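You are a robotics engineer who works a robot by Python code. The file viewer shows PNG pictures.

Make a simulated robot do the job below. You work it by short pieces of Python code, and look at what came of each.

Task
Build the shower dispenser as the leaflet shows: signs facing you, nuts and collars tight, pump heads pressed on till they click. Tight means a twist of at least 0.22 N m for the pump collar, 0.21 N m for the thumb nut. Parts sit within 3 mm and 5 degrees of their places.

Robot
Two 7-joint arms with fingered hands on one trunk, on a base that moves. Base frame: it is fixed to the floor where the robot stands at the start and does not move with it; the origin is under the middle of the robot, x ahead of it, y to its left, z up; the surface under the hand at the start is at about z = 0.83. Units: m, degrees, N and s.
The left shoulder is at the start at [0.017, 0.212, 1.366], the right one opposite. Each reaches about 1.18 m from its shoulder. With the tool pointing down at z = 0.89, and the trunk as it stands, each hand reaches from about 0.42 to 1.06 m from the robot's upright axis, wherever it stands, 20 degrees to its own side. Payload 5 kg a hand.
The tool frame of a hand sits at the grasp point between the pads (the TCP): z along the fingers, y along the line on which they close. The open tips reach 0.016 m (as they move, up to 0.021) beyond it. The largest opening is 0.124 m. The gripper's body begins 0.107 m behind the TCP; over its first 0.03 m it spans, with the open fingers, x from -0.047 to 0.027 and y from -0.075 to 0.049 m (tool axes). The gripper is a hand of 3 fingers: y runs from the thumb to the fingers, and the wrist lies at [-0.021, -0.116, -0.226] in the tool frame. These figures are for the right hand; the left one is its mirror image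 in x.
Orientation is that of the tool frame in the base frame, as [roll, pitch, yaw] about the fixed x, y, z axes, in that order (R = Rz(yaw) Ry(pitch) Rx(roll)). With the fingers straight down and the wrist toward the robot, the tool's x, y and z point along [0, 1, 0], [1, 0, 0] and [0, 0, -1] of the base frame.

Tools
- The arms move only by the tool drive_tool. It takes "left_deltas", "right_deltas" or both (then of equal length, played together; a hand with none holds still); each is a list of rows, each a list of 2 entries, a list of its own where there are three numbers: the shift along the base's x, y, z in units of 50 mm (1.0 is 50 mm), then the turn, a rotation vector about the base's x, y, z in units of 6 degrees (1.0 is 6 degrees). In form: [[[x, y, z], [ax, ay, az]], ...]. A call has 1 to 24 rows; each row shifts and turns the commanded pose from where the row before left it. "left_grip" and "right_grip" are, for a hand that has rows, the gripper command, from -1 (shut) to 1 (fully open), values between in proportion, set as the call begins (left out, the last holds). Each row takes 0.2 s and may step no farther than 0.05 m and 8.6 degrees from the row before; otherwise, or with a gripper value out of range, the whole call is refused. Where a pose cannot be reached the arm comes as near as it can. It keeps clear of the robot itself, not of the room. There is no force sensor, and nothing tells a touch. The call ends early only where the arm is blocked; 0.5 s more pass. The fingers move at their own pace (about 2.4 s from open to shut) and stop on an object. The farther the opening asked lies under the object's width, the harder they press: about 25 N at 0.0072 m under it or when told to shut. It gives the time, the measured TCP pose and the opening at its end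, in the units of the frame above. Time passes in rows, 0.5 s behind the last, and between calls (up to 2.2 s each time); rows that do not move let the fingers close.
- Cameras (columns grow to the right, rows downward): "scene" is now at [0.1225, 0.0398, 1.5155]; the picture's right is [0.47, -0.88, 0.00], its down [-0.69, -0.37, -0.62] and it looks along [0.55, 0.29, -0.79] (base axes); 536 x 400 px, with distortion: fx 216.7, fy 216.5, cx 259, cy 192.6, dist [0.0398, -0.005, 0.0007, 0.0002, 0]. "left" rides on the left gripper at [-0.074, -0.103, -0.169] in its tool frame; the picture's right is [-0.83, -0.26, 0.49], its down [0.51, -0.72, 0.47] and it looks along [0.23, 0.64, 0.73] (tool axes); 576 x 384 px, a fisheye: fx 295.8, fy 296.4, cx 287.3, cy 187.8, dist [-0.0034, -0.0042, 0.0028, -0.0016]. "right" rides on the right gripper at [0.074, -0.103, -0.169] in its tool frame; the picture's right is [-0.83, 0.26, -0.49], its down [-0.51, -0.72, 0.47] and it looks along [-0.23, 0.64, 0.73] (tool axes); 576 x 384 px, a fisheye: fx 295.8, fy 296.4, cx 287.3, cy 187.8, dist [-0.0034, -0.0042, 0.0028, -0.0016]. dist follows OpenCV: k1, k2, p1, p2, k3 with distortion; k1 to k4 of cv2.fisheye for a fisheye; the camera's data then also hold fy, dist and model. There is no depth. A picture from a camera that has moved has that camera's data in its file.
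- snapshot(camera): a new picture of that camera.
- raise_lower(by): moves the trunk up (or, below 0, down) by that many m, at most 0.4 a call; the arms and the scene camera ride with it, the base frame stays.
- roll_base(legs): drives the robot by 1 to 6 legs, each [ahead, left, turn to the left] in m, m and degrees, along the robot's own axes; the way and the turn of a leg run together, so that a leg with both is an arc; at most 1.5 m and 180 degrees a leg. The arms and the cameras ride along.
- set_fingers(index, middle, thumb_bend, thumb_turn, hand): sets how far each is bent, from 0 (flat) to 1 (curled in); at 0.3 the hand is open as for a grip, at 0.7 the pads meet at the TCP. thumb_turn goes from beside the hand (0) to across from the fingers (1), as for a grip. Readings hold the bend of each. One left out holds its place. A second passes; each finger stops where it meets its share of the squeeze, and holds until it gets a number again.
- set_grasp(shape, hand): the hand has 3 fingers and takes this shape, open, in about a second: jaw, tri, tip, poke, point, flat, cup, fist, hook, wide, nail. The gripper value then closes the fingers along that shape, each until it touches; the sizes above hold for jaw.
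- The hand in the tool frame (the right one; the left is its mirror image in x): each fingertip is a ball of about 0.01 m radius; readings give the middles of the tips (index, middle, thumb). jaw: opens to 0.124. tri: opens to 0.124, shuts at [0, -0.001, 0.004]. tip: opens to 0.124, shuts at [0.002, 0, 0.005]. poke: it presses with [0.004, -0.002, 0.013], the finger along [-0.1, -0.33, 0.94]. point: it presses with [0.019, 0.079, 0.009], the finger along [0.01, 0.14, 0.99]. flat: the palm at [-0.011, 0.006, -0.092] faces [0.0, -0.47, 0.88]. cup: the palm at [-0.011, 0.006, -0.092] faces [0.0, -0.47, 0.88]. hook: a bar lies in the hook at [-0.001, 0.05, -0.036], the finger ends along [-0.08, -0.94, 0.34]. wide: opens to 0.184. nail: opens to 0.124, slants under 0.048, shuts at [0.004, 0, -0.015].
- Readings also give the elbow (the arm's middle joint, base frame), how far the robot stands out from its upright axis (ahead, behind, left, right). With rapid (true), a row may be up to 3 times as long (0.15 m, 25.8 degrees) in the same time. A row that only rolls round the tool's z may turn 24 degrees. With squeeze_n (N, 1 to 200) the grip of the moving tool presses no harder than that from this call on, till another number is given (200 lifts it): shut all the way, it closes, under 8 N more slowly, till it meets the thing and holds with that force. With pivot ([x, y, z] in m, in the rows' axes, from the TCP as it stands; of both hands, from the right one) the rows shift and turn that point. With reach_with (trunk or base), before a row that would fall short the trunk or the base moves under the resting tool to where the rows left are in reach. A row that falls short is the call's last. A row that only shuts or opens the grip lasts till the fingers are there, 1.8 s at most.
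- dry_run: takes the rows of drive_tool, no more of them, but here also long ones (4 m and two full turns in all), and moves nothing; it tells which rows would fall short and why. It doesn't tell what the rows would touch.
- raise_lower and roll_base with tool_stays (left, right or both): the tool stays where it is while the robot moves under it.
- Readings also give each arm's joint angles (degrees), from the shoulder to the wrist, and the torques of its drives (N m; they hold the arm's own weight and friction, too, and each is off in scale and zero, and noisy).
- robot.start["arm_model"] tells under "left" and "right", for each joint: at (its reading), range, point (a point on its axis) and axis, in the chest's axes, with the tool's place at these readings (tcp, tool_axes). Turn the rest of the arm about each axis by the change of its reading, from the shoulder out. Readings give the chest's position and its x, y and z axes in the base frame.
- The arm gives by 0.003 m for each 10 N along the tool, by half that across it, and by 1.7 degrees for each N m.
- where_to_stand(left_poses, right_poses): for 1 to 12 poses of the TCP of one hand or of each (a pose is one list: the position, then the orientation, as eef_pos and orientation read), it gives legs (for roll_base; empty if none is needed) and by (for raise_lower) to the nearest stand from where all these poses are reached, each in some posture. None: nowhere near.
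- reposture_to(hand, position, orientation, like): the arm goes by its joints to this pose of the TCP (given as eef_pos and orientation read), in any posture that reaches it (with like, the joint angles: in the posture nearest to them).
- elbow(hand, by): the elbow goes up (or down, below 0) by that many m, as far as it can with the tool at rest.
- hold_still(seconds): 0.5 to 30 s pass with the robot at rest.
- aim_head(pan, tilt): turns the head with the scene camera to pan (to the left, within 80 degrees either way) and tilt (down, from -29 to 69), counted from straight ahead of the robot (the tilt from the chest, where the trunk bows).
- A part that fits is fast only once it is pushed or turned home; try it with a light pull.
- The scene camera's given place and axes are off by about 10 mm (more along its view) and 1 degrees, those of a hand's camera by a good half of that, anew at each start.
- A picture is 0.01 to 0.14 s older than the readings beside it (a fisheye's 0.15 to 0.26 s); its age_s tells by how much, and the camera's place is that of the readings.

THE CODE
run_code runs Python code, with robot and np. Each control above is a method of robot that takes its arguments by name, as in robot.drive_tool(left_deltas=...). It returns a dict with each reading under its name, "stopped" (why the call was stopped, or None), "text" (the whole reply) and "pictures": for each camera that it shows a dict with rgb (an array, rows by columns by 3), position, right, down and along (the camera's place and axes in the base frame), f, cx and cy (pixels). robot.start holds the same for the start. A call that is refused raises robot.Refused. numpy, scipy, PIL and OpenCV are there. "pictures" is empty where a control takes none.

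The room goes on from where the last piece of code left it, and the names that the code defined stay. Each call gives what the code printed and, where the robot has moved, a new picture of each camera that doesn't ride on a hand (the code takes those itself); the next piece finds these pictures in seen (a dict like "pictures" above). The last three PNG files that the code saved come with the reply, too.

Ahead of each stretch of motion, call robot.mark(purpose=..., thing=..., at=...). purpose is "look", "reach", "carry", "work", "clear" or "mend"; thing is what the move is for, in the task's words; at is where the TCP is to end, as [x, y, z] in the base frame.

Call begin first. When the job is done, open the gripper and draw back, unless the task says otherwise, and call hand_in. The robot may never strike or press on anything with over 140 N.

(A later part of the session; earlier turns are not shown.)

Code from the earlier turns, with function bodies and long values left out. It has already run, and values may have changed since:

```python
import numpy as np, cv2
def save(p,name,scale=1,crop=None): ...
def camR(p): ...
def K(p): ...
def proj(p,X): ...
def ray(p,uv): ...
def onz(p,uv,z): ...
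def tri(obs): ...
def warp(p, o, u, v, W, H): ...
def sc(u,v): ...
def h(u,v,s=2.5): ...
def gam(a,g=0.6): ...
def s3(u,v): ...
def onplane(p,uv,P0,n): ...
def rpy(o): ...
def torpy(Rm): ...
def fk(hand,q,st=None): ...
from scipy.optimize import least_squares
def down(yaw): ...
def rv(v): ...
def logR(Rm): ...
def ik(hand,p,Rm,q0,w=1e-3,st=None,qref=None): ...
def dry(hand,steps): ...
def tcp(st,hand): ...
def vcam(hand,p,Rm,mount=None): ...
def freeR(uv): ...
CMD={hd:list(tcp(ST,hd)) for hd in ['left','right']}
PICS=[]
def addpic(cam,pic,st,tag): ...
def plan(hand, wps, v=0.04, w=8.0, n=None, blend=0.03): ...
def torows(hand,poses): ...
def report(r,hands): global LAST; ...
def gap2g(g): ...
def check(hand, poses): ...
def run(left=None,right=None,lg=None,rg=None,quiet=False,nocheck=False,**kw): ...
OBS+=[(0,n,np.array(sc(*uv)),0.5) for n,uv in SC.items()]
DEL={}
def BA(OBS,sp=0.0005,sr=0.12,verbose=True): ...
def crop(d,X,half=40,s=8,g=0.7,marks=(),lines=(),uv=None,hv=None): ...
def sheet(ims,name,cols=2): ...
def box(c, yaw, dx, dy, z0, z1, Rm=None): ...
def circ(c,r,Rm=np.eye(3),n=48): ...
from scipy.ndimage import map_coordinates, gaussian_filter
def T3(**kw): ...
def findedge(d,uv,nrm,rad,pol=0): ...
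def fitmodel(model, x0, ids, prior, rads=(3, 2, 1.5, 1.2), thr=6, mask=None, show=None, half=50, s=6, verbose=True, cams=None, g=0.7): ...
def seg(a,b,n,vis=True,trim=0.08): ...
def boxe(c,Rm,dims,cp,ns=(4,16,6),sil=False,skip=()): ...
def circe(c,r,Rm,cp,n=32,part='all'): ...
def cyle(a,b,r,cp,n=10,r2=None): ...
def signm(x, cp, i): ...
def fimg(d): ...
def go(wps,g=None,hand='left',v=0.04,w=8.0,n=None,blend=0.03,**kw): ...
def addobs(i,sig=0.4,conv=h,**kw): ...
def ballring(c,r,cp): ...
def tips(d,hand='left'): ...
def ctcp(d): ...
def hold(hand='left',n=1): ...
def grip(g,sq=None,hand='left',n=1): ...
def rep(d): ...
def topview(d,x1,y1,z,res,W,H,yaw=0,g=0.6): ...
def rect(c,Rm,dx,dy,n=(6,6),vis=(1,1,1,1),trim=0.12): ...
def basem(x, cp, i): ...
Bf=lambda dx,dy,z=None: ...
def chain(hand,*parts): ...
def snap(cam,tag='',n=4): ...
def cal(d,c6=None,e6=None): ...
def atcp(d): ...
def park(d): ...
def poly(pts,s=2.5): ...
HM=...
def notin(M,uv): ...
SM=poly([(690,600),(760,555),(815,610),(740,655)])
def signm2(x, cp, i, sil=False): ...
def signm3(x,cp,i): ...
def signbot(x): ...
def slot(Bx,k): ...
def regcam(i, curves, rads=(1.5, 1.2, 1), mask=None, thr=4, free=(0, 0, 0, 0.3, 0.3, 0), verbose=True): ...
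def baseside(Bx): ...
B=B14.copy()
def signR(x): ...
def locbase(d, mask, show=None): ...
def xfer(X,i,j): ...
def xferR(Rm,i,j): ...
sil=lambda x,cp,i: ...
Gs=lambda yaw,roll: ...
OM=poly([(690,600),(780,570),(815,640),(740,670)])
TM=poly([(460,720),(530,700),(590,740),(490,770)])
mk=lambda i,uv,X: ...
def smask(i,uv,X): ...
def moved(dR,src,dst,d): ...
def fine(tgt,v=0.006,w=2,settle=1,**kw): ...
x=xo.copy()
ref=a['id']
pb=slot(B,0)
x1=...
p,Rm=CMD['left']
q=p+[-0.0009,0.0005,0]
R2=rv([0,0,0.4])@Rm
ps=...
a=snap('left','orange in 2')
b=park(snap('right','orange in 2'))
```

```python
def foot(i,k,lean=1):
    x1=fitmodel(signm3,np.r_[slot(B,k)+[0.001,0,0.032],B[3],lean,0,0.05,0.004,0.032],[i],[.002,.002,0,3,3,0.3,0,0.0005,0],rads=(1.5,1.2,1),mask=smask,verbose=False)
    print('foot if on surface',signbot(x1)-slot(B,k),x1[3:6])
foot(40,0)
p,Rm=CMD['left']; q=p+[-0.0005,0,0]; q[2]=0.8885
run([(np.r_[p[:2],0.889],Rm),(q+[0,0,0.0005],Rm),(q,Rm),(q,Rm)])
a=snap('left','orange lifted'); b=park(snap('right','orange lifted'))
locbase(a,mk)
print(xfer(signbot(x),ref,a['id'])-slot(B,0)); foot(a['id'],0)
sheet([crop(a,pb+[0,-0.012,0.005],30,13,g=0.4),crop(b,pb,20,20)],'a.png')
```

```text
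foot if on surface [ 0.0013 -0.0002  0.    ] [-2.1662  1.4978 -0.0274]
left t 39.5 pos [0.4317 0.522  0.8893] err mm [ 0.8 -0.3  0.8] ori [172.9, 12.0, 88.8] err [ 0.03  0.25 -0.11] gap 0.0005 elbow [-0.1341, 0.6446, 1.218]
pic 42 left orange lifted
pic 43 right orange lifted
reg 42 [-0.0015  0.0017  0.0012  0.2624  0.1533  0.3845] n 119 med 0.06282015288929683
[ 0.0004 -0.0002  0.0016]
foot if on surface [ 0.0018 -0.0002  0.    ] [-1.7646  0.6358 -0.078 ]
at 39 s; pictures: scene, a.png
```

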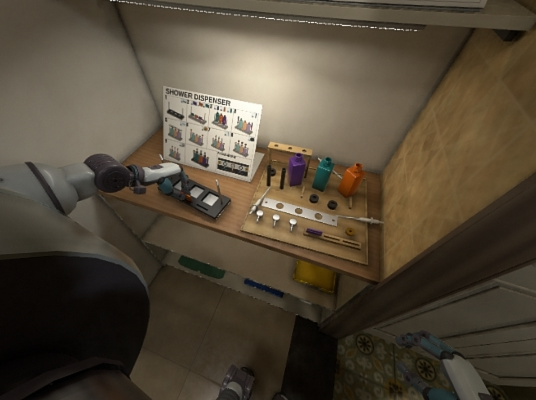

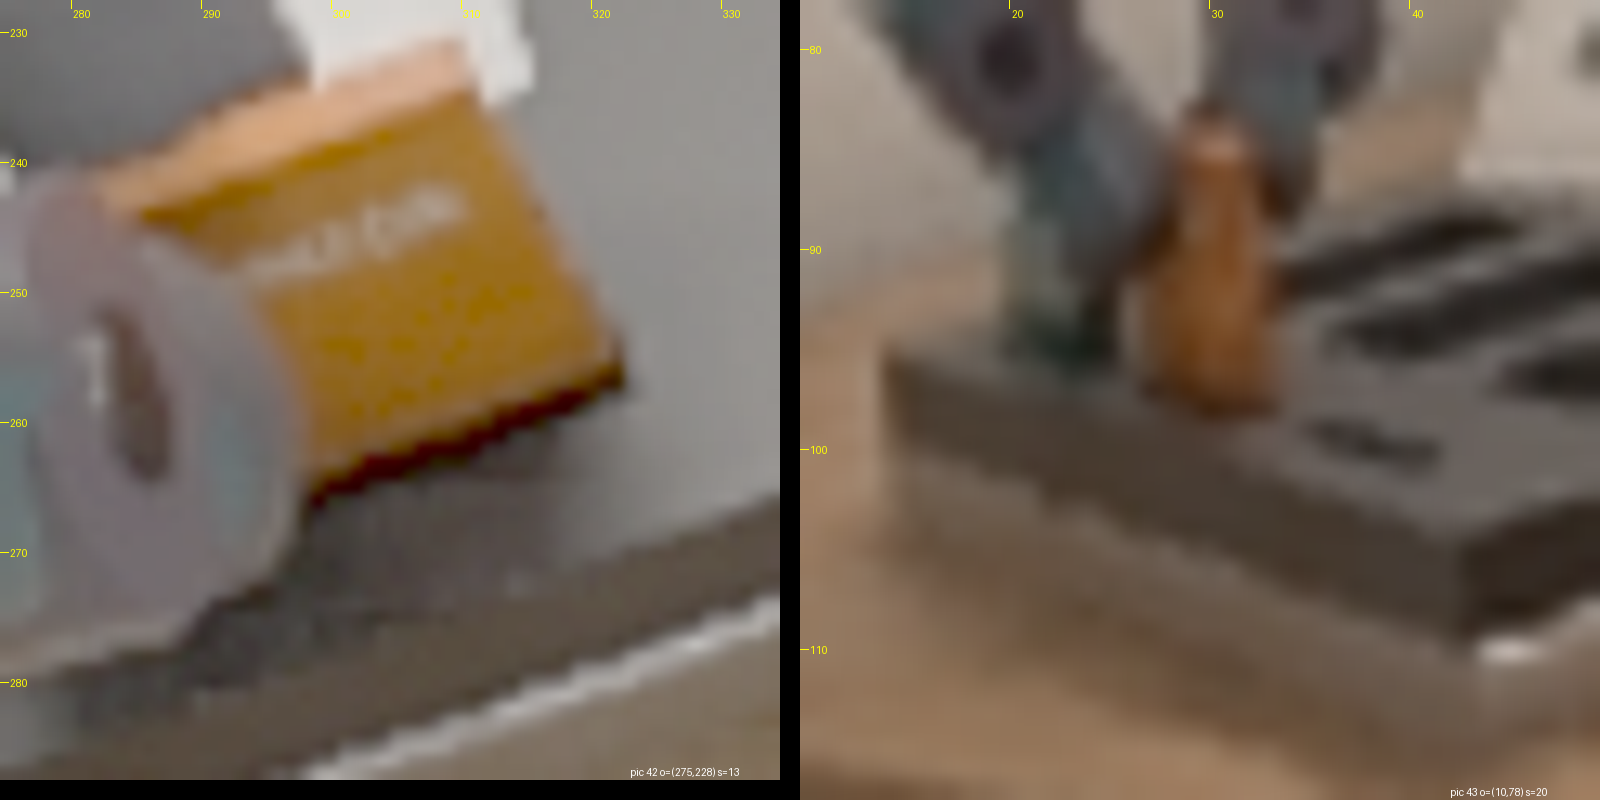

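```python
p,Rm=CMD['left']
run([(p+[-0.0012,0.0001,0],Rm),(p+[-0.0012,0.0001,-0.0005],Rm),(p+[-0.001,0.0001,-0.002],Rm),(p+[-0.0007,0.0001,-0.0035],Rm),(p+[-0.0007,0.0001,-0.005],Rm),(p+[-0.0007,0.0001,-0.005],Rm)])
a=snap('left','orange in 3'); b=park(snap('right','orange in 3'))
locbase(a,mk)
print(xfer(signbot(x),ref,a['id'])-slot(B,0)); foot(a['id'],0)
sheet([crop(a,pb+[0,-0.012,0.005],30,13,g=0.4),crop(b,pb,20,20)],'a.png')
```

```text
left t 40.7 pos [0.4304 0.5226 0.8838] err mm [0.2 0.2 0.3] ori [172.9, 11.8, 88.9] err [ 0.23  0.24 -0.01] gap 0.0004 elbow [-0.131, 0.644, 1.2214]
pic 44 left orange in 3
pic 45 right orange in 3
reg 44 [-0.0022  0.0017  0.0016  0.2456  0.2887  0.2744] n 116 med 0.05805681159157451
[-0.0009 -0.0002 -0.0034]
foot if on surface [-0.0009 -0.0002  0.0001] [-1.9719  3.6128 -0.0117]
at 41 s; pictures: scene, a.png
```

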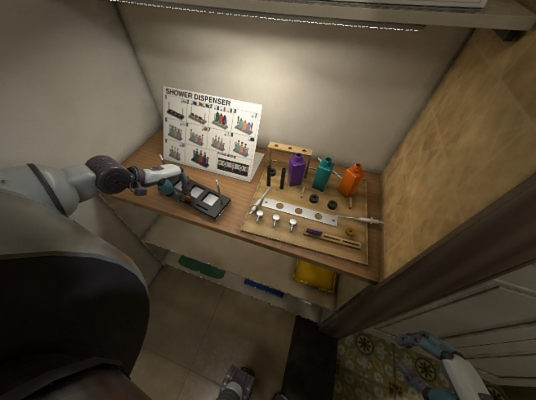

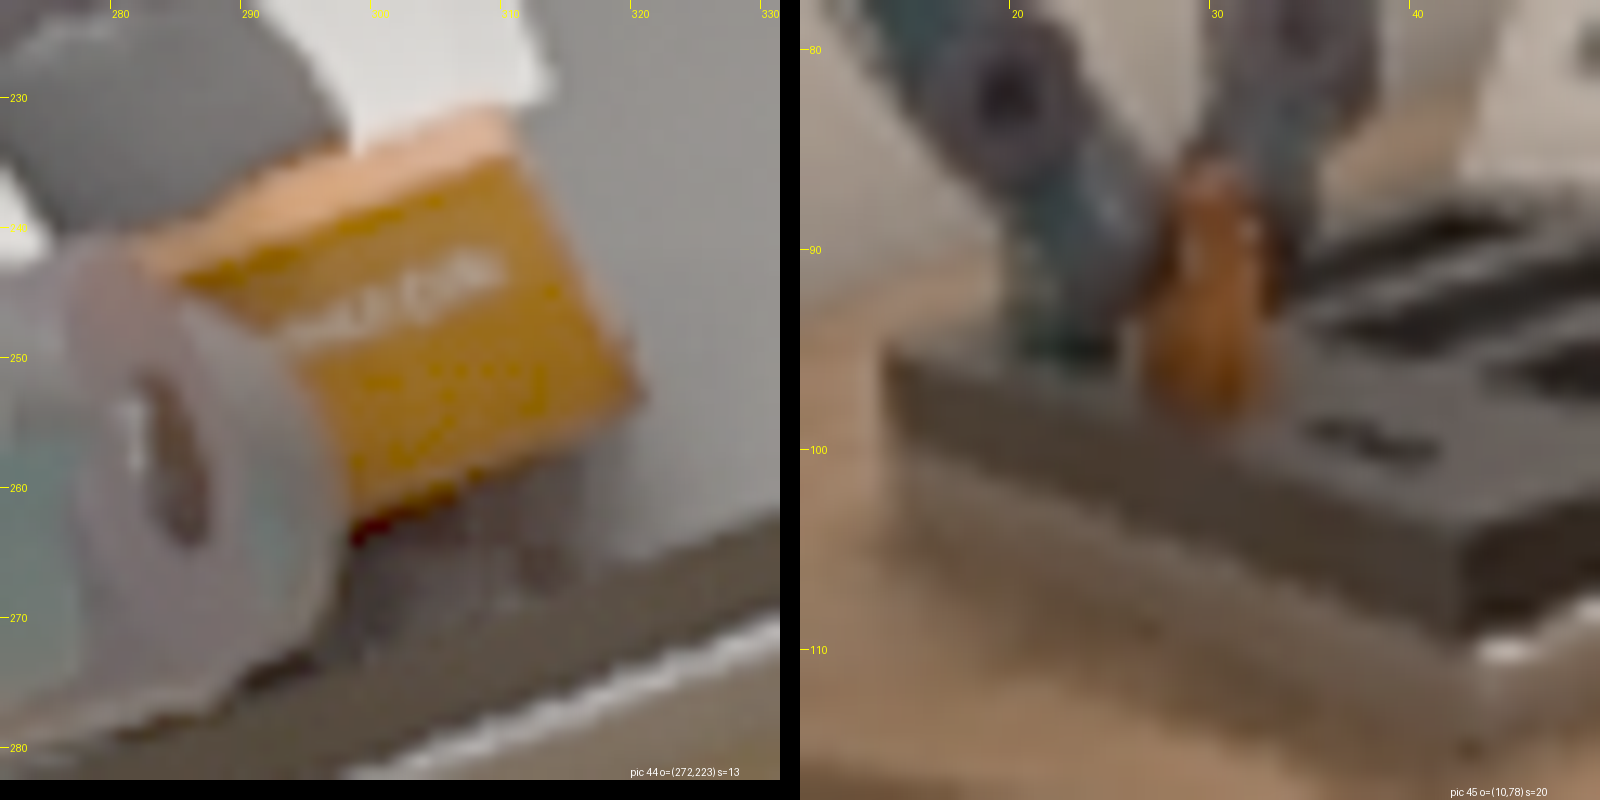

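```python
robot.mark(purpose='carry',thing='orange sign',at=[0.431,0.522,0.876])
p,Rm=CMD['left']
run([(p+[0.0003,0,-z],Rm) for z in (0.003,0.006,0.0078,0.0078)])
a=snap('left','orange home'); locbase(a,mk); print(xfer(signbot(x),ref,a['id'])-slot(B,0))
robot.mark(purpose='clear',thing='orange sign',at=[0.425,0.51,0.915])
grip(0.022)
a1=snap('left','orange released')
p,Rm=CMD['left']
Gs=lambda yaw,roll,lean=-5:rv([0,0,yaw])@rv([roll,0,0])@rv([0,lean,0])@down(90)
pp=np.array([0.5236,0.0574,0.8693])+rv([0,0,11.3])@[0.0028,-0.001,-0.002]
robot.mark(purpose='reach',thing='purple sign',at=pp.tolist())
ps=plan('left',[(p+[0,0,0.035],None),([0.408,0.45,0.92],None),([0.412,0.36,0.92],Gs(0,-8)),([0.465,0.22,0.92],Gs(6,-3)),(pp+[-0.003,0.01,0.05],Gs(11.3,0,-5.5)),(pp+[0,0,0.025],None)],v=0.045,blend=0.02)
ps+=[(pp+[0,0,z],ps[-1][1]) for z in (0.012,0.003,0,0)]
run(ps,lg=gap2g(0.028))
a=snap('left','at purple'); b=park(snap('right','at purple'))
sheet([crop(a1,slot(B,0),45,8,g=0.55),crop(a,pp,45,8,g=0.55),crop(b,pp,30,12,g=0.55),crop(b,slot(B,0),30,12,g=0.55)],'a.png')
```

```text
left t 41.6 pos [0.4308 0.5214 0.8757] err mm [ 0.3 -1.   0. ] ori [172.9, 11.8, 88.9] err [ 0.23  0.24 -0.01] gap 0.0004 elbow [-0.128, 0.6454, 1.218]
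pic 46 left orange home
reg 46 [-0.0017  0.0034  0.0021  0.2568  0.2934  0.2517] n 121 med 0.05494442880788979
[-0.0005 -0.0002 -0.0109]
left t 43.0 pos [0.4308 0.5214 0.8759] err mm [ 0.3 -1.   0.2] ori [172.8, 11.8, 88.9] err [0.23 0.14 0.01] gap 0.0229 elbow [-0.128, 0.6454, 1.218]
tips [[-0.0092, 0.0206, 0.0053], [0.0145, 0.0198, 0.0048], [-0.0003, -0.0225, 0.004]] bend [0.63, 0.63, 0.62, 1.0]
pic 47 left orange released
left t 46.9 pos [0.5261 0.0554 0.8687] err mm [-0.4 -1.6  1.4] ori [174.6, 0.1, 101.2] err [-0.12  0.08 -0.1 ] gap 0.0288 elbow [0.1117, 0.3584, 0.9152]
pic 48 left at purple
pic 49 right at purple
at 47 s; pictures: scene, a.png
```

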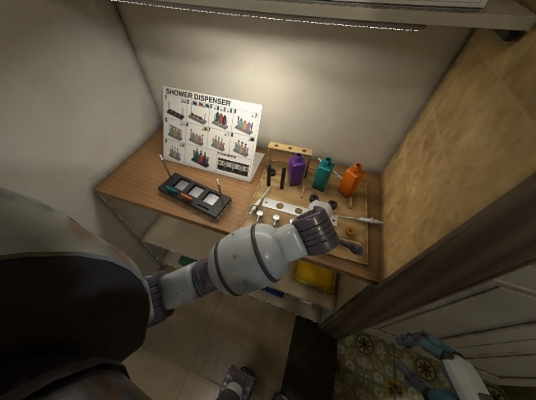

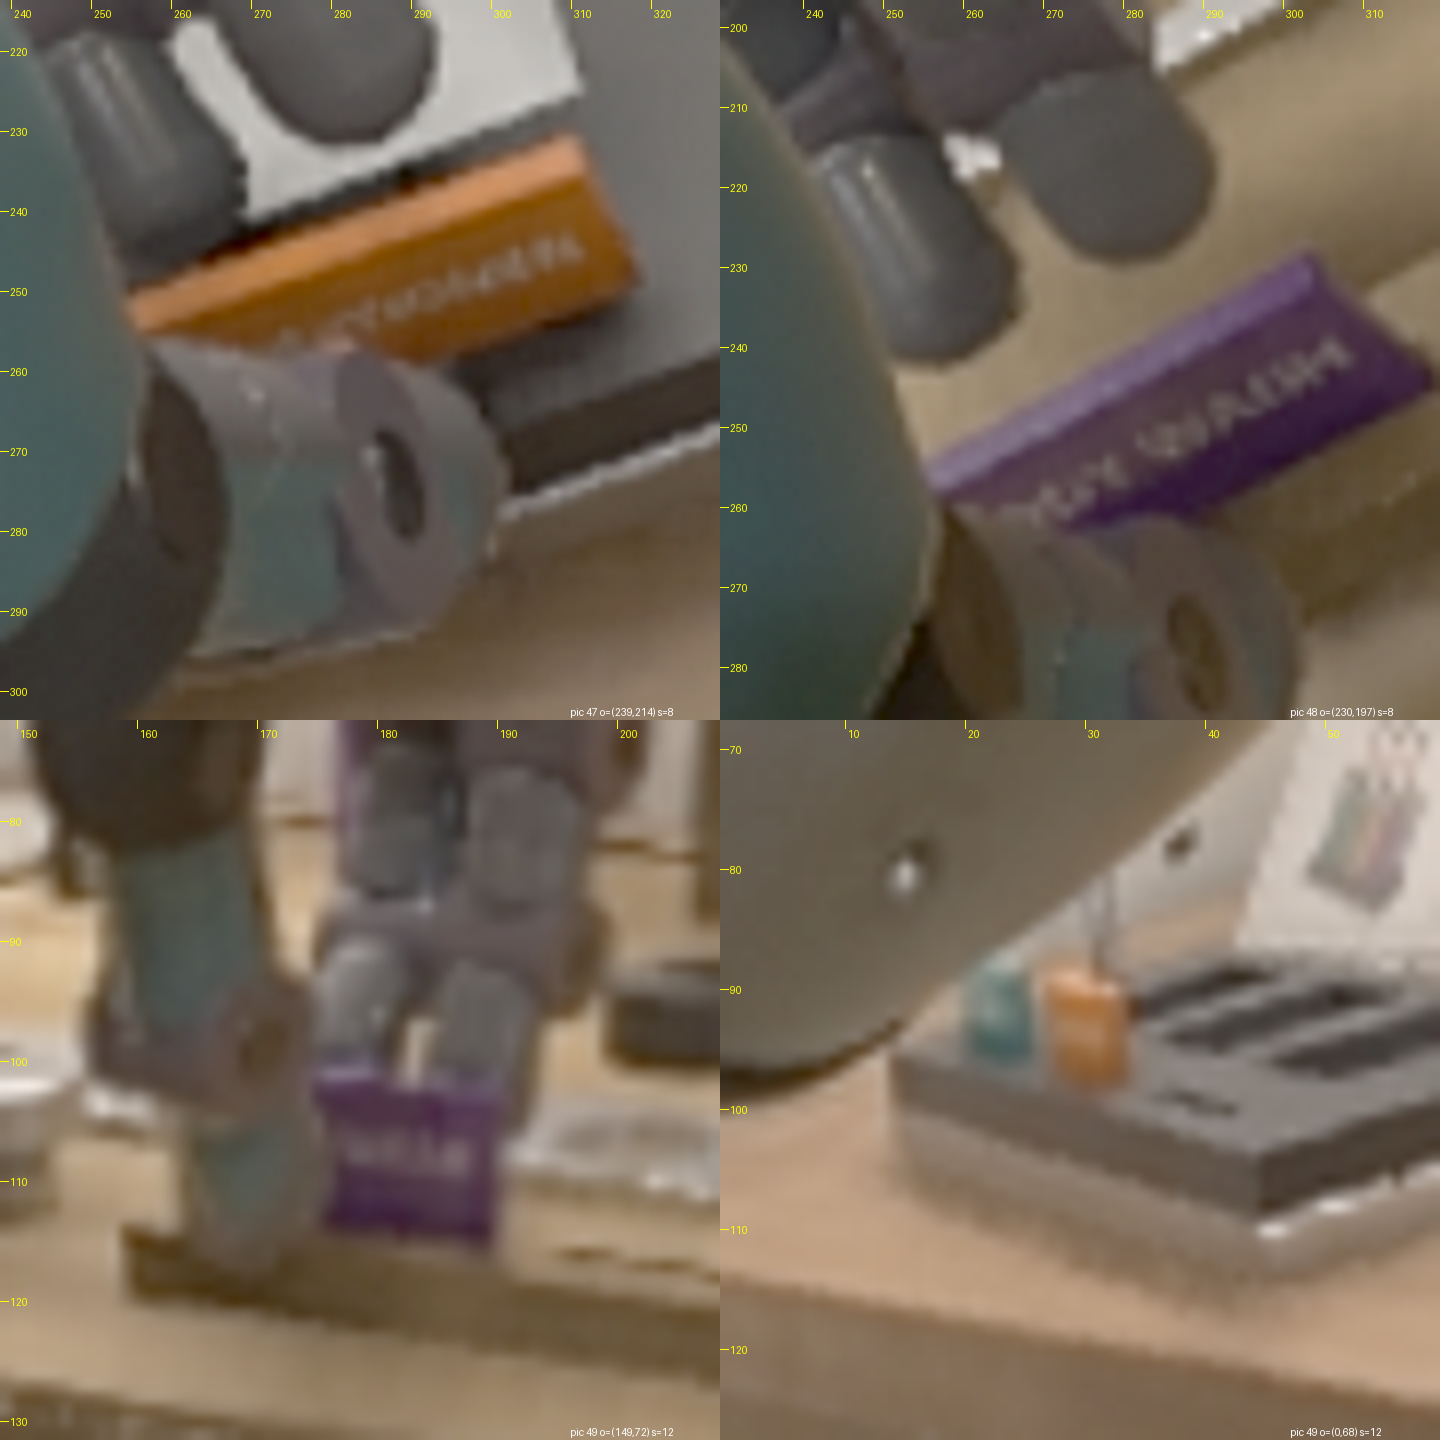

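```python
grip(0,15)
a=snap('left','purple gripped'); pg=a['id']
robot.mark(purpose='carry',thing='purple sign',at=(slot(B,-1)+[0.003,0,0.019]).tolist())
p=CMD['left'][0]
hv=slot(B,-1)+[0.0028,-0.0008,0.0355]; Rh=Gs(B[3]-0.8,0,-5.5)
ps=chain('left',([(p+[0,0,0.02],None)],dict(v=0.01,blend=0.001)),([(p+[-0.008,0.03,0.05],None),([0.46,0.22,0.92],Gs(4,0,-5.5)),([0.408,0.35,0.92],Rh),([0.41,0.42,0.92],None),(hv+[0,0,0.022],None)],dict(v=0.045,blend=0.02)))
ps+=[(hv+[0,0,z],Rh) for z in (0.012,0.004,0,0)]
run(ps)
a=snap('left','purple hover'); b=park(snap('right','purple hover'))
save(a,'l.png',2.5); sheet([crop(PICS[pg],pp+[0,-0.01,0],40,10,g=0.55),crop(a,hv+[0,-0.01,-0.01],40,10,g=0.55),crop(b,hv,25,16,g=0.55)],'a.png')
```

```text
left t 48.7 pos [0.5261 0.0553 0.8685] err mm [-0.4 -1.7  1.2] ori [174.6, 0.1, 101.2] err [-0.12  0.08 -0.1 ] gap 0.0028 elbow [0.11, 0.3561, 0.9197]
tips [[-0.0096, 0.006, 0.0052], [0.0162, 0.0084, 0.004], [0.0005, -0.0129, 0.0036]] bend [0.71, 0.71, 0.68, 1.0]
pic 50 left purple gripped
left t 52.5 pos [0.4273 0.4495 0.8908] err mm [-0.7 -0.7 -0.1] ori [174.6, -0.1, 87.5] err [0.1  0.1  0.27] gap 0.0028 elbow [-0.1132, 0.6371, 1.1861]
pic 51 left purple hover
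pic 52 right purple hover
at 53 s; pictures: scene, l.png, a.png
```

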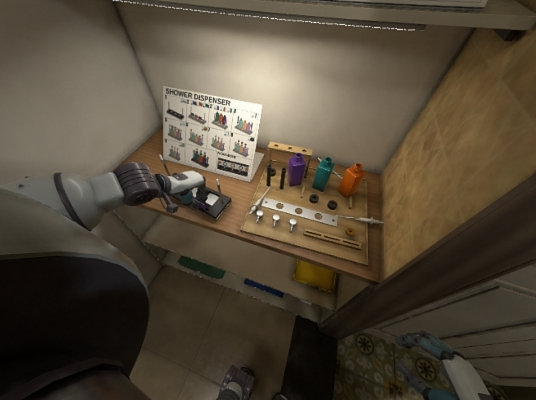

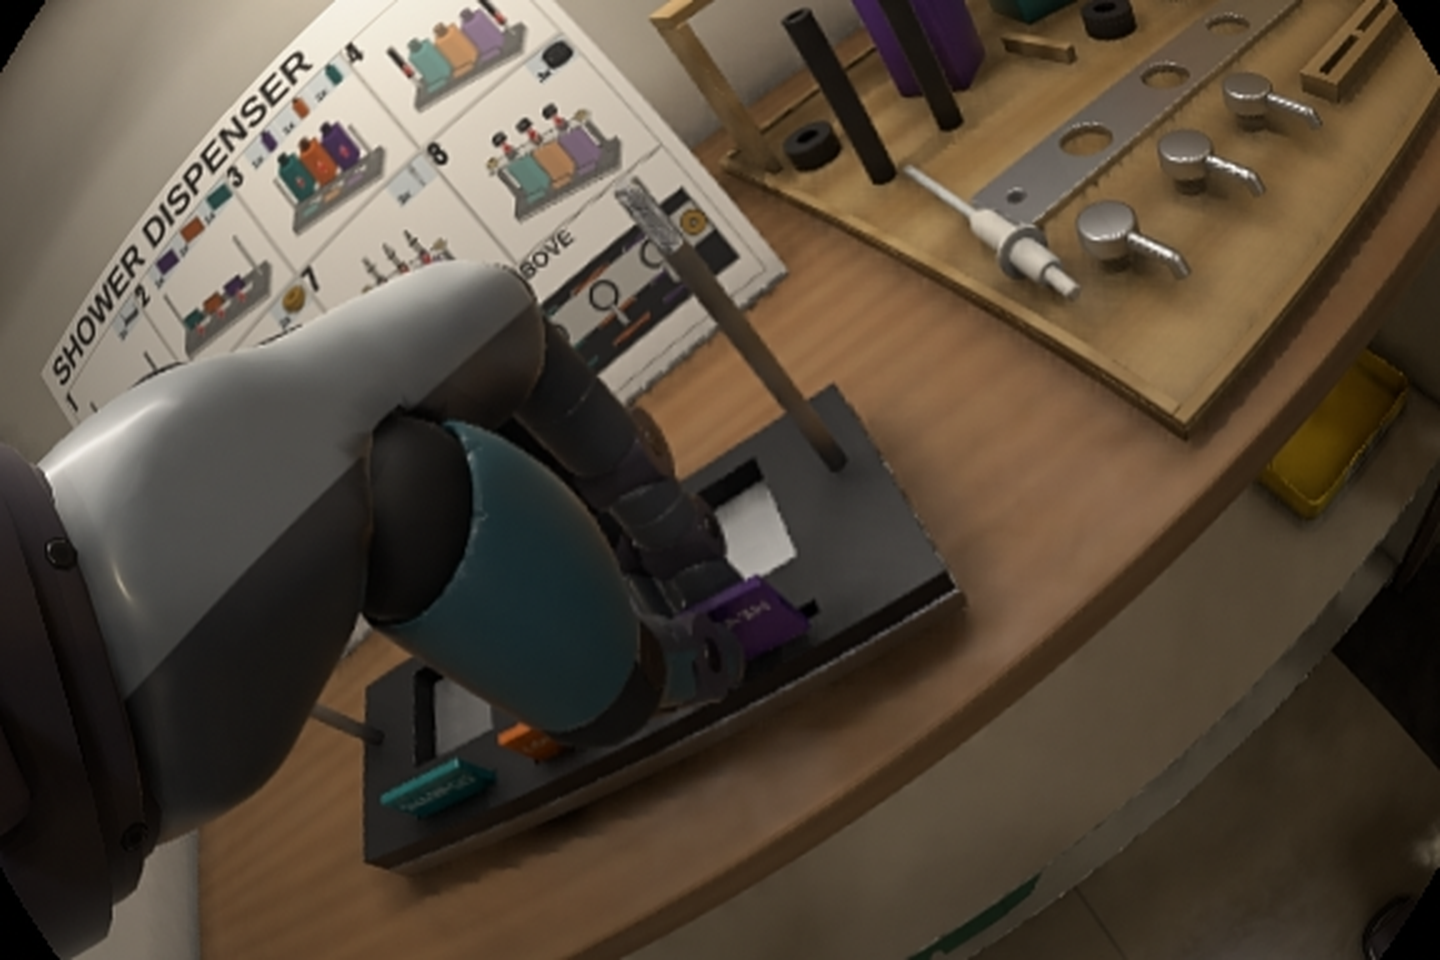

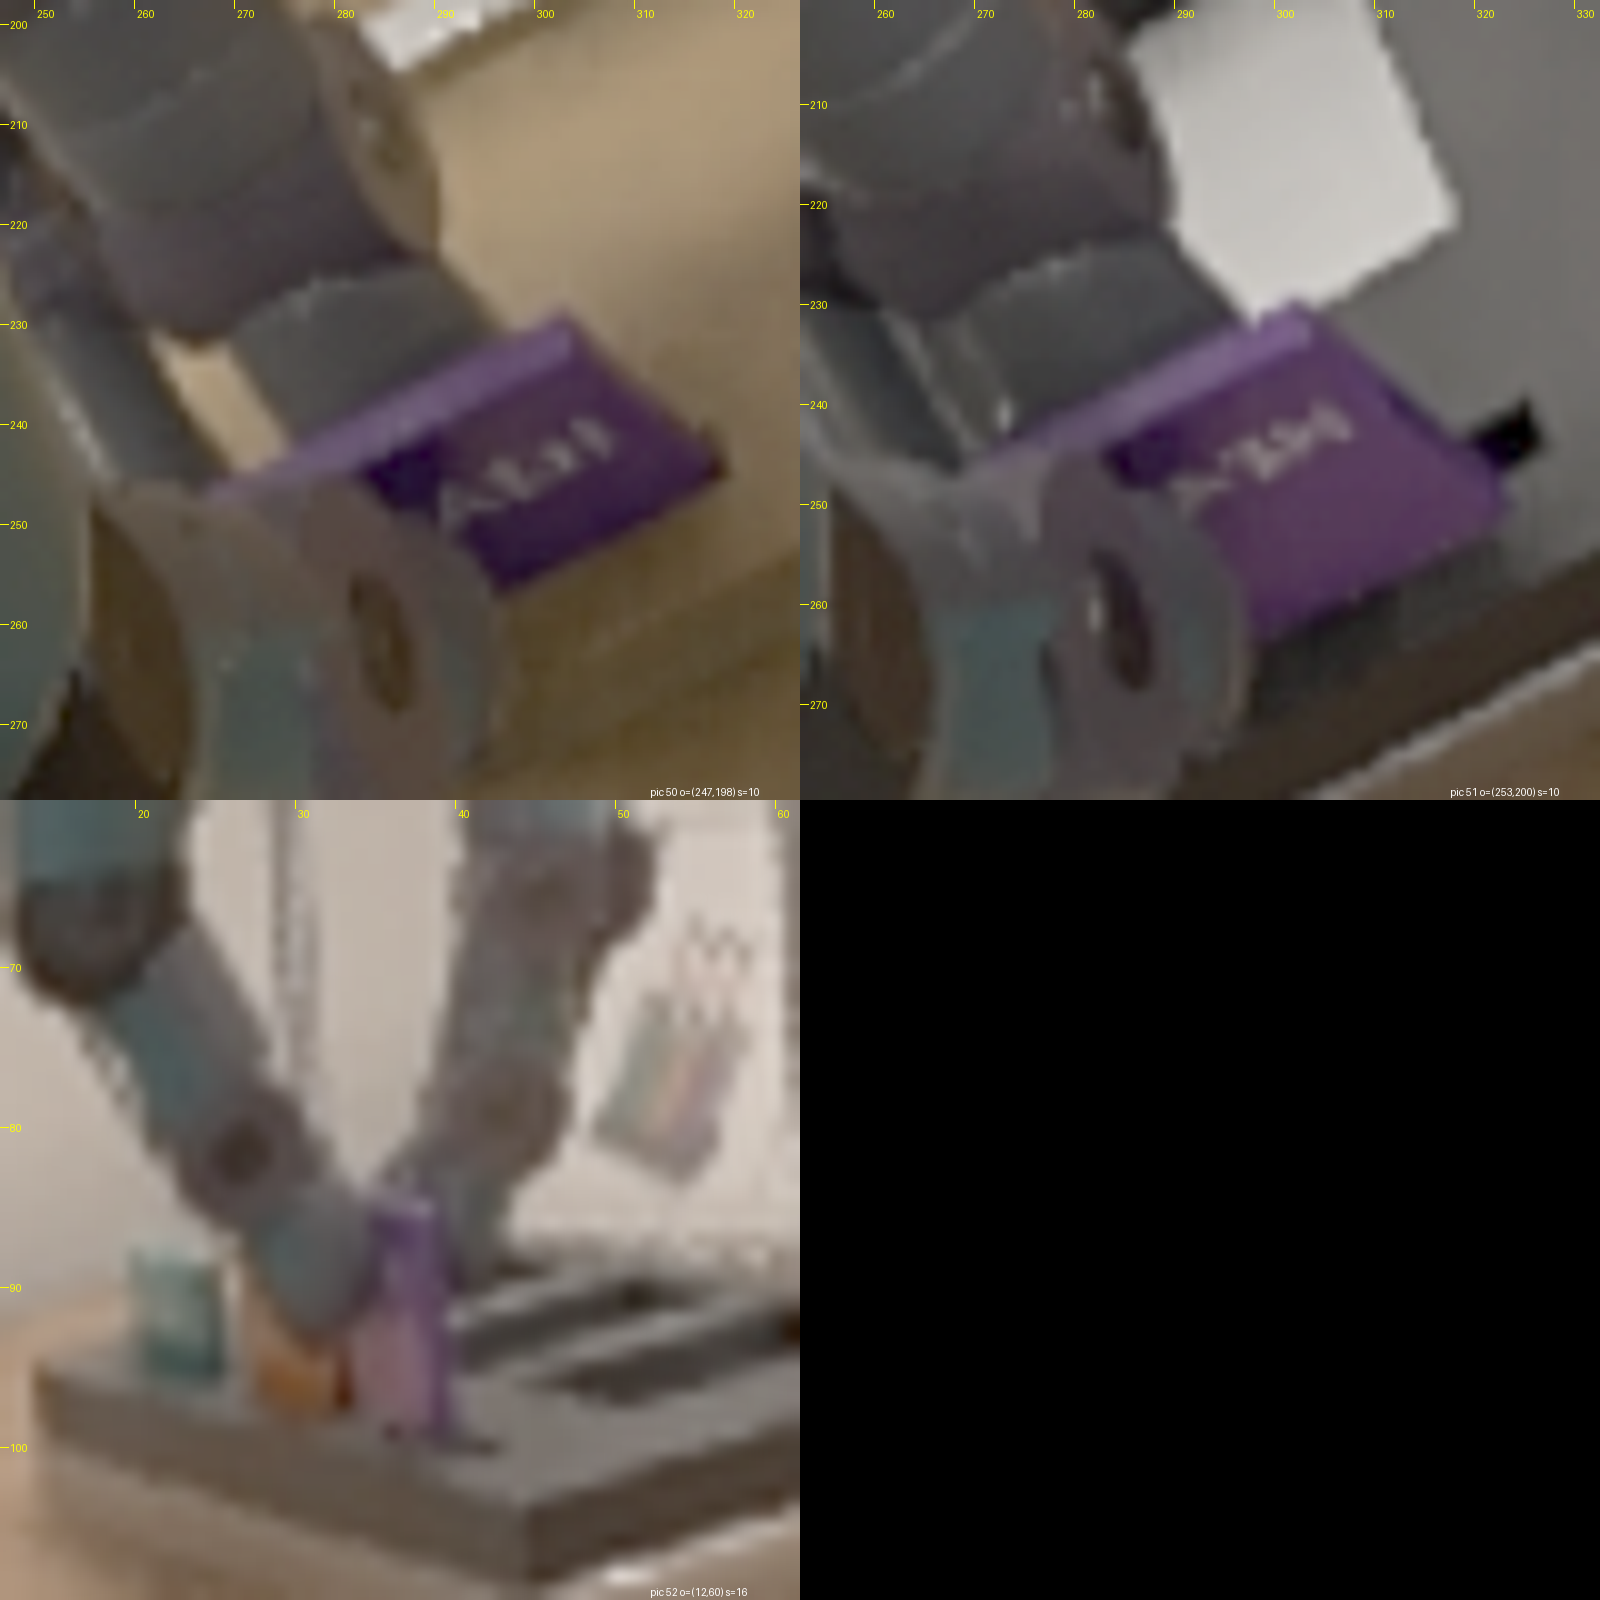

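```python
addobs(51,lBR=(789,272),lTL=(41,374),holeL=(1016,196),h1=(1085,139),h2=(1165,74),h3=(1228,22),head1=(1105,219),head2=(1184,146),head3=(1247,86),sl1=(797,17),col1=(808,137))
Bold=B.copy()
for i in (16,18,20,22,24,30,32,34,36,38,40,42,44,46): DEL.pop(i,None)
# track clicks of pic 30 into settled pic 34
c30=dict(lBR=(903,265),lTL=(58,206),holeL=(1131,235),h1=(1186,201),h2=(1248,163),h3=(1298,129),holeR=(1328,113),head1=(1222,265),head2=(1278,221),head3=(1323,185),sl1=(971,33),sl2=(1039,8),col1=(921,147),col2=(1195,95),col3=(1250,76))
g0=cv2.cvtColor(PICS[30]['rgb'],cv2.COLOR_RGB2GRAY); g1=cv2.cvtColor(PICS[34]['rgb'],cv2.COLOR_RGB2GRAY)
q0=np.array([h(*v) for v in c30.values()],np.float32).reshape(-1,1,2); q1,stt,_=cv2.calcOpticalFlowPyrLK(g0,g1,q0,None,winSize=(15,15),maxLevel=1)
for n,q in zip(c30,q1): OBS.append((34,n,q.ravel().astype(float),0.4))
BA(OBS,sp=0.0007,sr=0.1,verbose=False)
PM=poly([(690,600),(760,570),(815,625),(740,670)]); OM2=poly([(490,735),(530,715),(580,745),(530,770)]); TM2=poly([(375,795),(460,750),(505,780),(410,825)]); RM=poly([(610,180),(640,170),(855,460),(830,480)])
mk=lambda i,uv,X:notin(HM,uv)&notin(PM,uv)&notin(OM2,uv)&notin(TM2,uv)&notin(RM,uv)
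Bn=fitmodel(basem,B+np.r_[0.002,0,0,1,np.zeros(8)],[51],[.003,.003,.002,1]+[0]*8,rads=(4,3,2,1.5,1.2),thr=4,mask=mk,show='a.png',half=(140,110),s=5)
mk30=lambda i,uv,X:notin(HM,uv)&notin(OM,uv)&notin(TM,uv)
for i in (34,46,47): print(i,fitmodel(basem,B,[i],[.003,.003,.002,1]+[0]*8,rads=(4,3,2,1.5,1.2),thr=4,mask=mk30,verbose=False)[:4])
mk14=lambda i,uv,X:notin(HM,uv)&notin(SM,uv)
for i in (14,16,18,20,22,24): print(i,fitmodel(basem,B,[i],[.003,.003,.002,1]+[0]*8,rads=(4,3,2,1.5,1.2),thr=4,mask=mk14,verbose=False)[:4])
```

```text
scene [-0.0011 -0.0013  0.0131  0.5973 -0.5242 -0.1198] sd [0.0045 0.0055 0.0033 0.377  0.2762 0.1717]
left [ 0.0021  0.0015 -0.0056 -0.0165 -0.0093 -0.1803] sd [0.0023 0.0028 0.0024 0.1517 0.1167 0.0958]
right [ 0.0003 -0.0072 -0.002   0.0052  0.0841  0.8878] sd [0.0026 0.0031 0.0025 0.204  0.1879 0.1302]
0 rms 0.25 [ 0.      0.     -0.      0.0056 -0.0035  0.0041] []
1 rms 0.29 [ 0.0001 -0.0006 -0.0001 -0.0386  0.0423  0.0393] []
2 rms 0.34 [-0.0007 -0.0001  0.0001  0.0284  0.0844 -0.0096] [('h3', [-1.5, -0.0])]
3 rms 0.3 [-0.0002  0.0003 -0.0006 -0.0257  0.014   0.0231] [('h3', [1.0, -0.0])]
4 rms 0.47 [ 0.0006  0.0002 -0.0002 -0.0095 -0.0313  0.0294] [('h3', [-1.9, -0.8])]
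6 rms 0.36 [-0.0006 -0.0003  0.0001 -0.038   0.0383 -0.0143] []
7 rms 0.13 [ 0.0001 -0.0002  0.0001  0.0165 -0.0282 -0.0571] []
9 rms 0.24 [ 0.     -0.0001  0.0004  0.0329  0.0327 -0.0158] []
14 rms 0.23 [ 0.0006  0.0004 -0.0003  0.043   0.0194  0.0625] []
26 rms 11.4 [ 0.0004  0.0001 -0.0002 -0.0258 -0.0531  0.0449] [('h3', [42.6, -16.1]), ('orange', [-0.6, 1.1])]
34 rms 0.3 [-0.0001  0.0003  0.0003  0.0316 -0.0619 -0.0764] []
51 rms 0.21 [-0.0003 -0.0002  0.0004  0.0195 -0.0531 -0.0383] []
fit [ 0.4732  0.5195  0.8572 -0.5597  0.2776  0.0981 -0.0118  0.0517  0.0719 -0.0479  0.0516  0.0055] 
 sd [0.0002 0.0001 0.0003 0.066  0.     0.     0.     0.     0.     0.     0.     0.    ] n [73] med px 0.15
34 [ 0.4728  0.5206  0.8573 -1.4142]
46 [ 0.4789  0.5191  0.8552 -1.5851]
47 [ 0.4715  0.5193  0.8559 -1.485 ]
14 [ 0.4779  0.5205  0.8573 -1.9183]
16 [ 0.4713  0.5209  0.8573 -1.8227]
18 [ 0.478   0.5206  0.8576 -1.8957]
20 [ 0.478   0.5207  0.8575 -1.9798]
22 [ 0.4786  0.5206  0.8563 -1.9741]
24 [ 0.4782  0.5206  0.8566 -1.9358]
at 53 s; pictures: a.png
```

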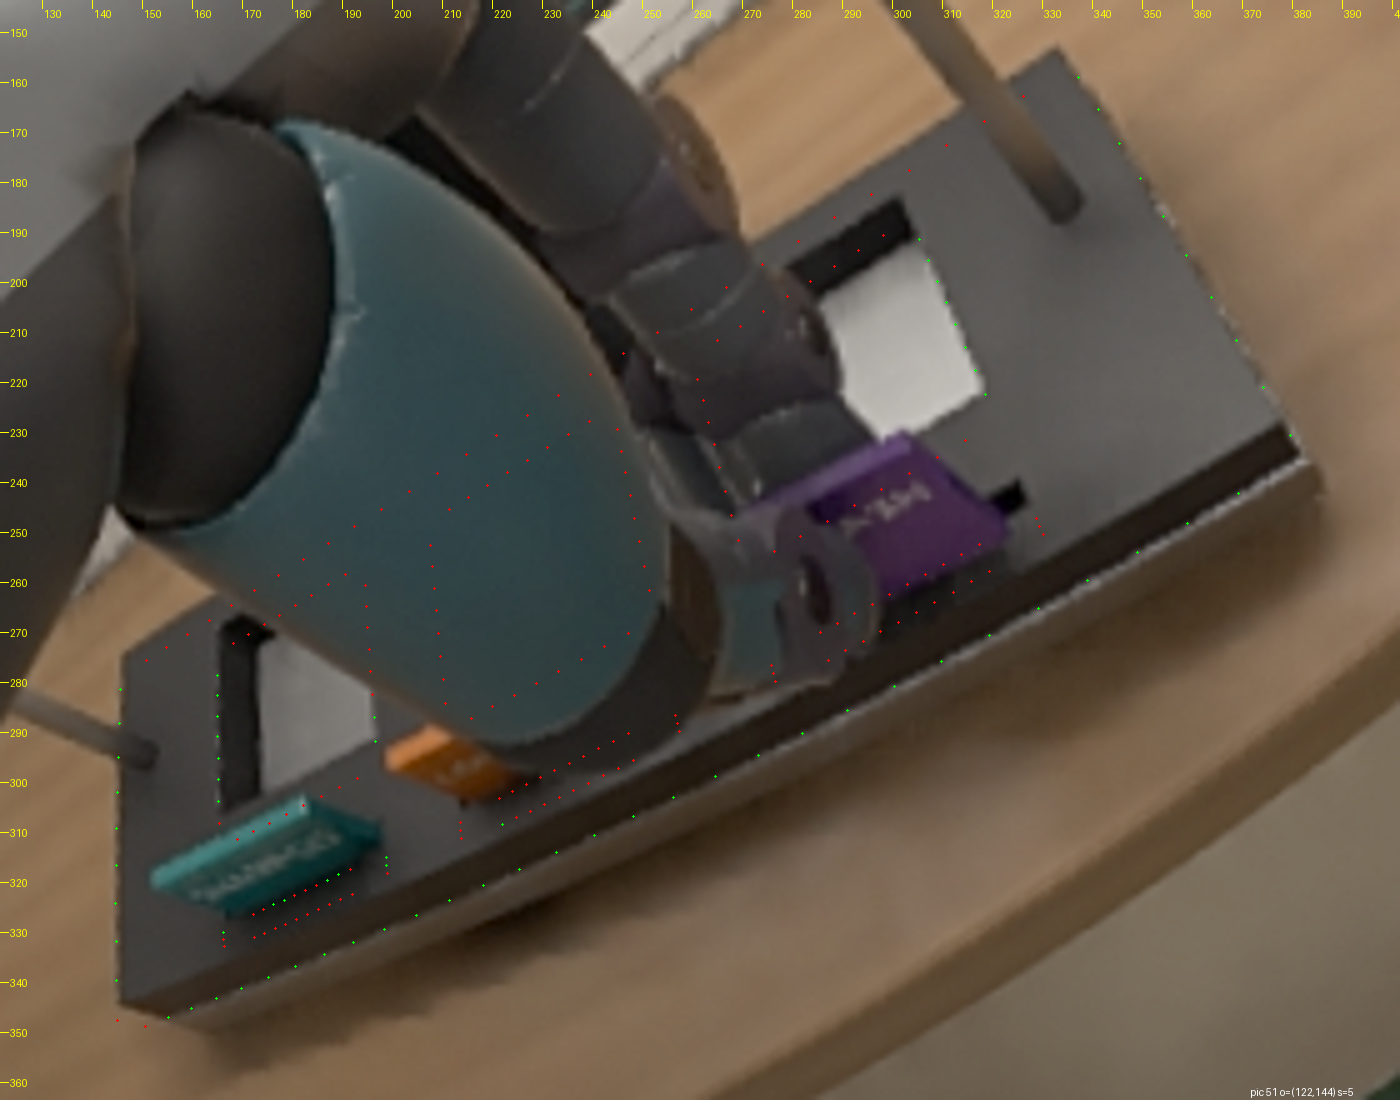

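```python
OBS=[(i,'h2' if (i==26 and n=='h3') else n,uv,s) for i,n,uv,s in OBS]
BA(OBS,sp=0.0007,sr=0.1,verbose=False)
B0=fitmodel(basem,np.r_[0.478,0.5205,0.8573,B[3:]],[14],[.003,.003,.002,1]+[0]*8,rads=(2,1.5,1.2),thr=4,mask=mk14,verbose=False); print(B0[:4])
for i in (24,34,46,47): print(i,fitmodel(basem,B0+np.r_[0.001*(i>30),-0.001*(i>30),0,0.4*(i>30),np.zeros(8)],[i],[.003,.003,.002,1]+[0]*8,rads=(2.5,2,1.5,1.2),thr=4,mask=mk30 if i>30 else mk14,verbose=False)[:4])
def bcorner(Bx,name):
    Rm=rv([0,0,Bx[3]]); c=np.array(Bx[:3]); sx={'B':1,'F':-1}[name[-2]]; sy={'L':1,'R':-1}[name[-1]]
    if name[0]=='b': return c+Rm@[Bx[6]+sx*Bx[5]/2,sy*Bx[4]/2,0]
    return c+Rm@[sx*Bx[7]/2,(2-int(name[1]))*Bx[8]+sy*Bx[7]/2,0]
def basefromclicks(i,cl,Bx):
    c=cal(PICS[i])
    f=lambda y:np.r_[np.concatenate([proj(c,bcorner(np.r_[y,Bx[4:]],n))-uv for n,uv in cl.items()]),(y[2]-Bx[2])/0.001]
    s=least_squares(f,Bx[:4]); print(s.x,s.fun.round(1)); return np.r_[s.x,Bx[4:]]
Bn=basefromclicks(51,dict(bBR=(333.5,153),bFR=(378,228),bFL=(145,344),bBL=(145.5,275),p3BR=(302.5,183),p3FR=(318.5,221.5)),B0)
Bn=fitmodel(basem,Bn,[51],[.003,.003,.002,1]+[0]*8,rads=(1.5,1.2,1),thr=4,mask=mk,show='a.png',half=(140,110),s=5)
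```

```text
scene [-0.0007 -0.0019  0.0125  0.571  -0.5427 -0.121 ] sd [0.0045 0.0055 0.0033 0.3759 0.2757 0.1709]
left [ 0.0019  0.0011 -0.0057 -0.0599 -0.0112 -0.1652] sd [0.0023 0.0028 0.0024 0.151  0.1155 0.0948]
right [ 0.0006 -0.0077 -0.0022 -0.0279  0.0876  0.8581] sd [0.0026 0.0032 0.0025 0.2037 0.1872 0.1295]
0 rms 0.22 [ 0.      0.     -0.      0.0056 -0.0033  0.0042] []
1 rms 0.29 [ 0.0001 -0.0005 -0.0001 -0.0388  0.0275  0.0431] []
2 rms 0.23 [-0.0006 -0.0001  0.0001  0.0254  0.0833 -0.0088] []
3 rms 0.29 [-0.0001  0.0003 -0.0006 -0.0342 -0.0021  0.0308] []
4 rms 0.36 [ 0.0005  0.0002 -0.0002 -0.0109 -0.0291  0.0289] []
6 rms 0.35 [-0.0006 -0.0004  0.0002 -0.0721  0.0321 -0.023 ] []
7 rms 0.13 [ 0.0001 -0.0001  0.0001  0.0203 -0.0277 -0.0564] []
9 rms 0.24 [ 0.0001 -0.0001  0.0003  0.0137  0.0141 -0.0232] []
14 rms 0.23 [ 0.0005  0.0005 -0.0003  0.0486  0.0239  0.0712] []
26 rms 0.38 [ 0.0003  0.0002 -0.0002 -0.0007 -0.0275  0.0181] []
34 rms 0.31 [-0.0001  0.0003  0.0003  0.0386 -0.0571 -0.0619] []
51 rms 0.21 [-0.0002 -0.0002  0.0004  0.0428 -0.0363 -0.0265] []
[ 0.478   0.5207  0.8575 -1.9119]
24 [ 0.4784  0.5206  0.8568 -1.9341]
34 [ 0.479   0.5206  0.8575 -1.5487]
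46 [ 0.479   0.5193  0.8555 -1.5922]
47 [ 0.4791  0.5192  0.8563 -1.5757]
[ 0.4804  0.5195  0.8575 -0.7131] [ 0.  -0.4  0.1  0.1  0.1  0.9  0.7 -0.9 -0.7 -0.5 -0.1  0.6 -0.1]
fit [ 0.4807  0.5196  0.8576 -0.6603  0.2776  0.0981 -0.0118  0.0517  0.0719 -0.0479  0.0516  0.0055] 
 sd [0.0002 0.0001 0.0002 0.0603 0.     0.     0.     0.     0.     0.     0.     0.    ] n [81] med px 0.1
at 53 s; pictures: a.png
```

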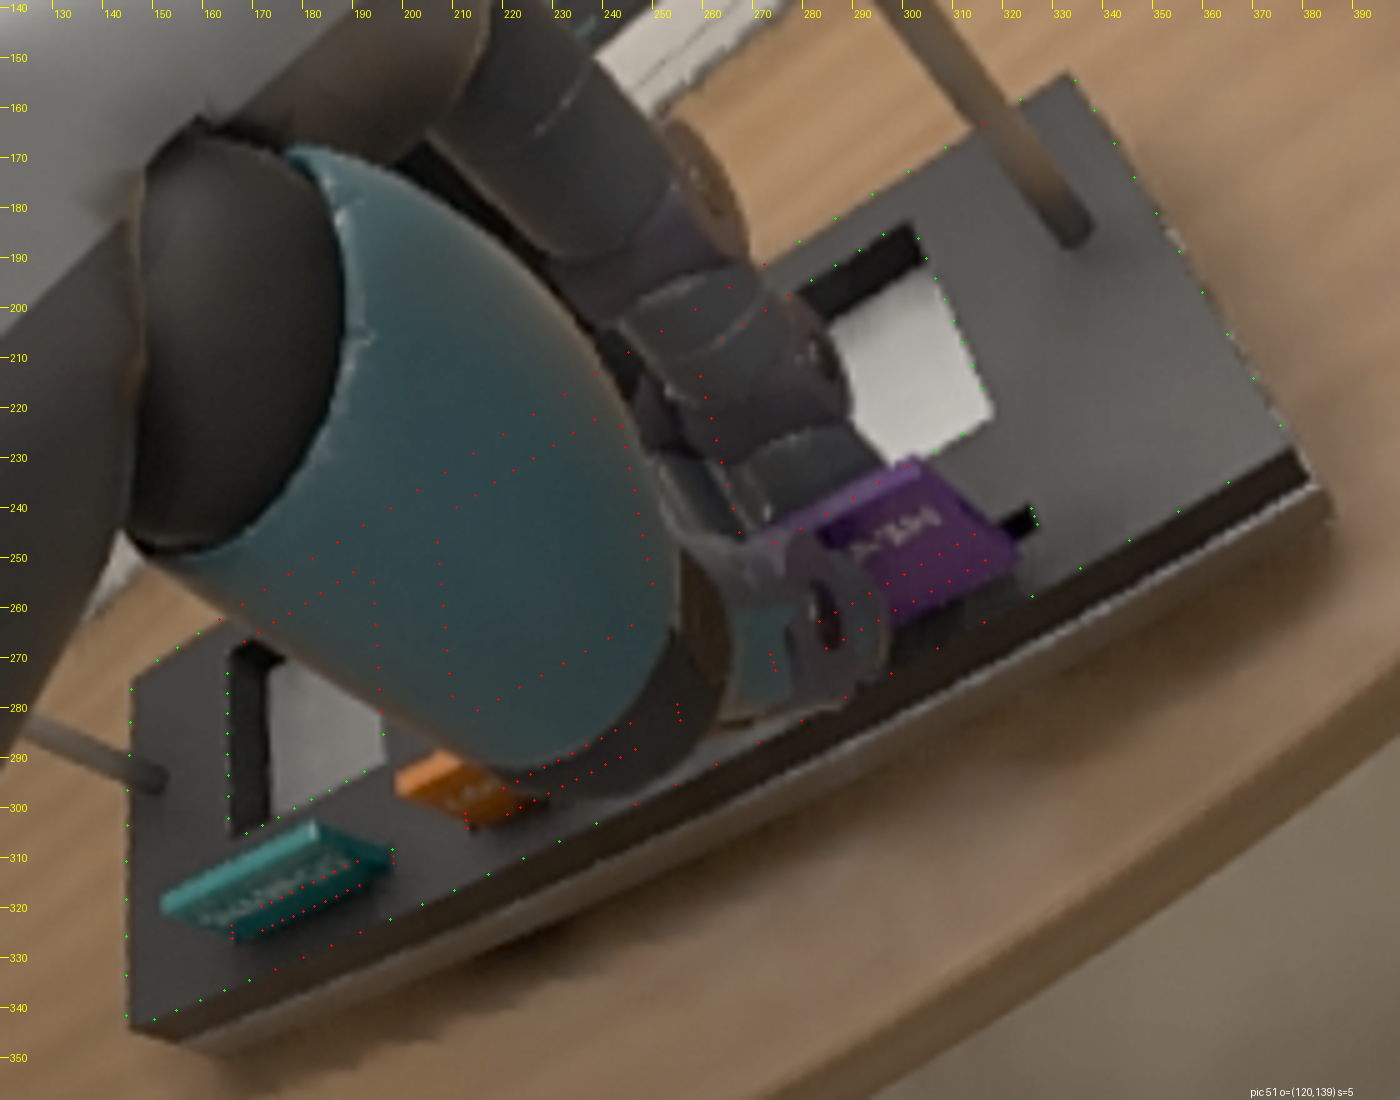

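```python
B=Bn.copy()
for i in (49,52): park(PICS[i])
DEL.pop(48,None); DEL.pop(50,None)
pu=fitmodel(sil,[0.526,0.057,0.871,11.3,2,0,0.05,0.004,0.0205],[6,4,2,7,26],[.003,.003,.002,3,2,0,.0005,.0002,.002],rads=(2,1.5,1.2,1))
print(atcp(PICS[50])[0],PICS[50]['cmd']['left'][0],atcp(PICS[51])[0],PICS[51]['cmd']['left'][0])
zt=xfer(pu[:3],50,51); print(zt, pu[2]-PICS[50]['cmd']['left'][0][2]+PICS[51]['cmd']['left'][0][2])
def smask(i,uv,X):
    if PICS[i]['cam']=='left': return (uv[:,0]>299)|((uv[:,0]>282)&(uv[:,1]<243))
    return np.ones(len(uv),bool)
regcam(52,baseside(B))
xp=fitmodel(signm3,np.r_[zt,-2,1,0,0.05,0.004,0.032],[51],[.003,.003,0,3,3,0.7,0,0,0],rads=(2.5,1.5,1.2,1),mask=smask,show=True,half=40,s=10); i1=fitmodel.ims
print(signbot(xp)-slot(B,-1))
xp2=fitmodel(signm3,xp,[51,52],[.003,.003,0.001,3,3,0.7,0,0,0],rads=(1.2,1),mask=smask,show=True,half=20,s=20)
print(signbot(xp2)-slot(B,-1))
sheet(i1+fitmodel.ims[1:],'a.png')
```

```text
fit [ 0.5258  0.057   0.8718 11.6082  5.832   0.      0.0498  0.0033  0.0211] 
 sd [0.0002 0.0001 0.0002 0.2506 1.1346 0.     0.0002 0.0004 0.0002] n [71, 76, 75, 76, 74] med px 0.15
[0.527  0.0558 0.8682] [0.5265 0.057  0.8673] [0.4279 0.4494 0.8912] [0.428  0.4502 0.8909]
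[0.427  0.4506 0.8953] 0.8953699507974913
reg 52 [0.     0.     0.     0.0038 0.0067 0.    ] n 67 med 0.1567423729668342
fit [ 0.4258  0.4509  0.8953 -4.4553  0.9221 -0.438   0.05    0.004   0.032 ] 
 sd [0.0004 0.0002 0.     1.3945 0.4032 0.6562 0.     0.     0.    ] n [40] med px 0.11
[-0.0067  0.0025  0.0057]
fit [ 0.4262  0.4506  0.8958 -7.674   0.8107 -0.6278  0.05    0.004   0.032 ] 
 sd [0.0005 0.0003 0.0006 0.9237 0.4373 0.5528 0.     0.     0.    ] n [39, 34] med px 0.14
[-0.0062  0.002   0.0063]
at 53 s; pictures: a.png
```

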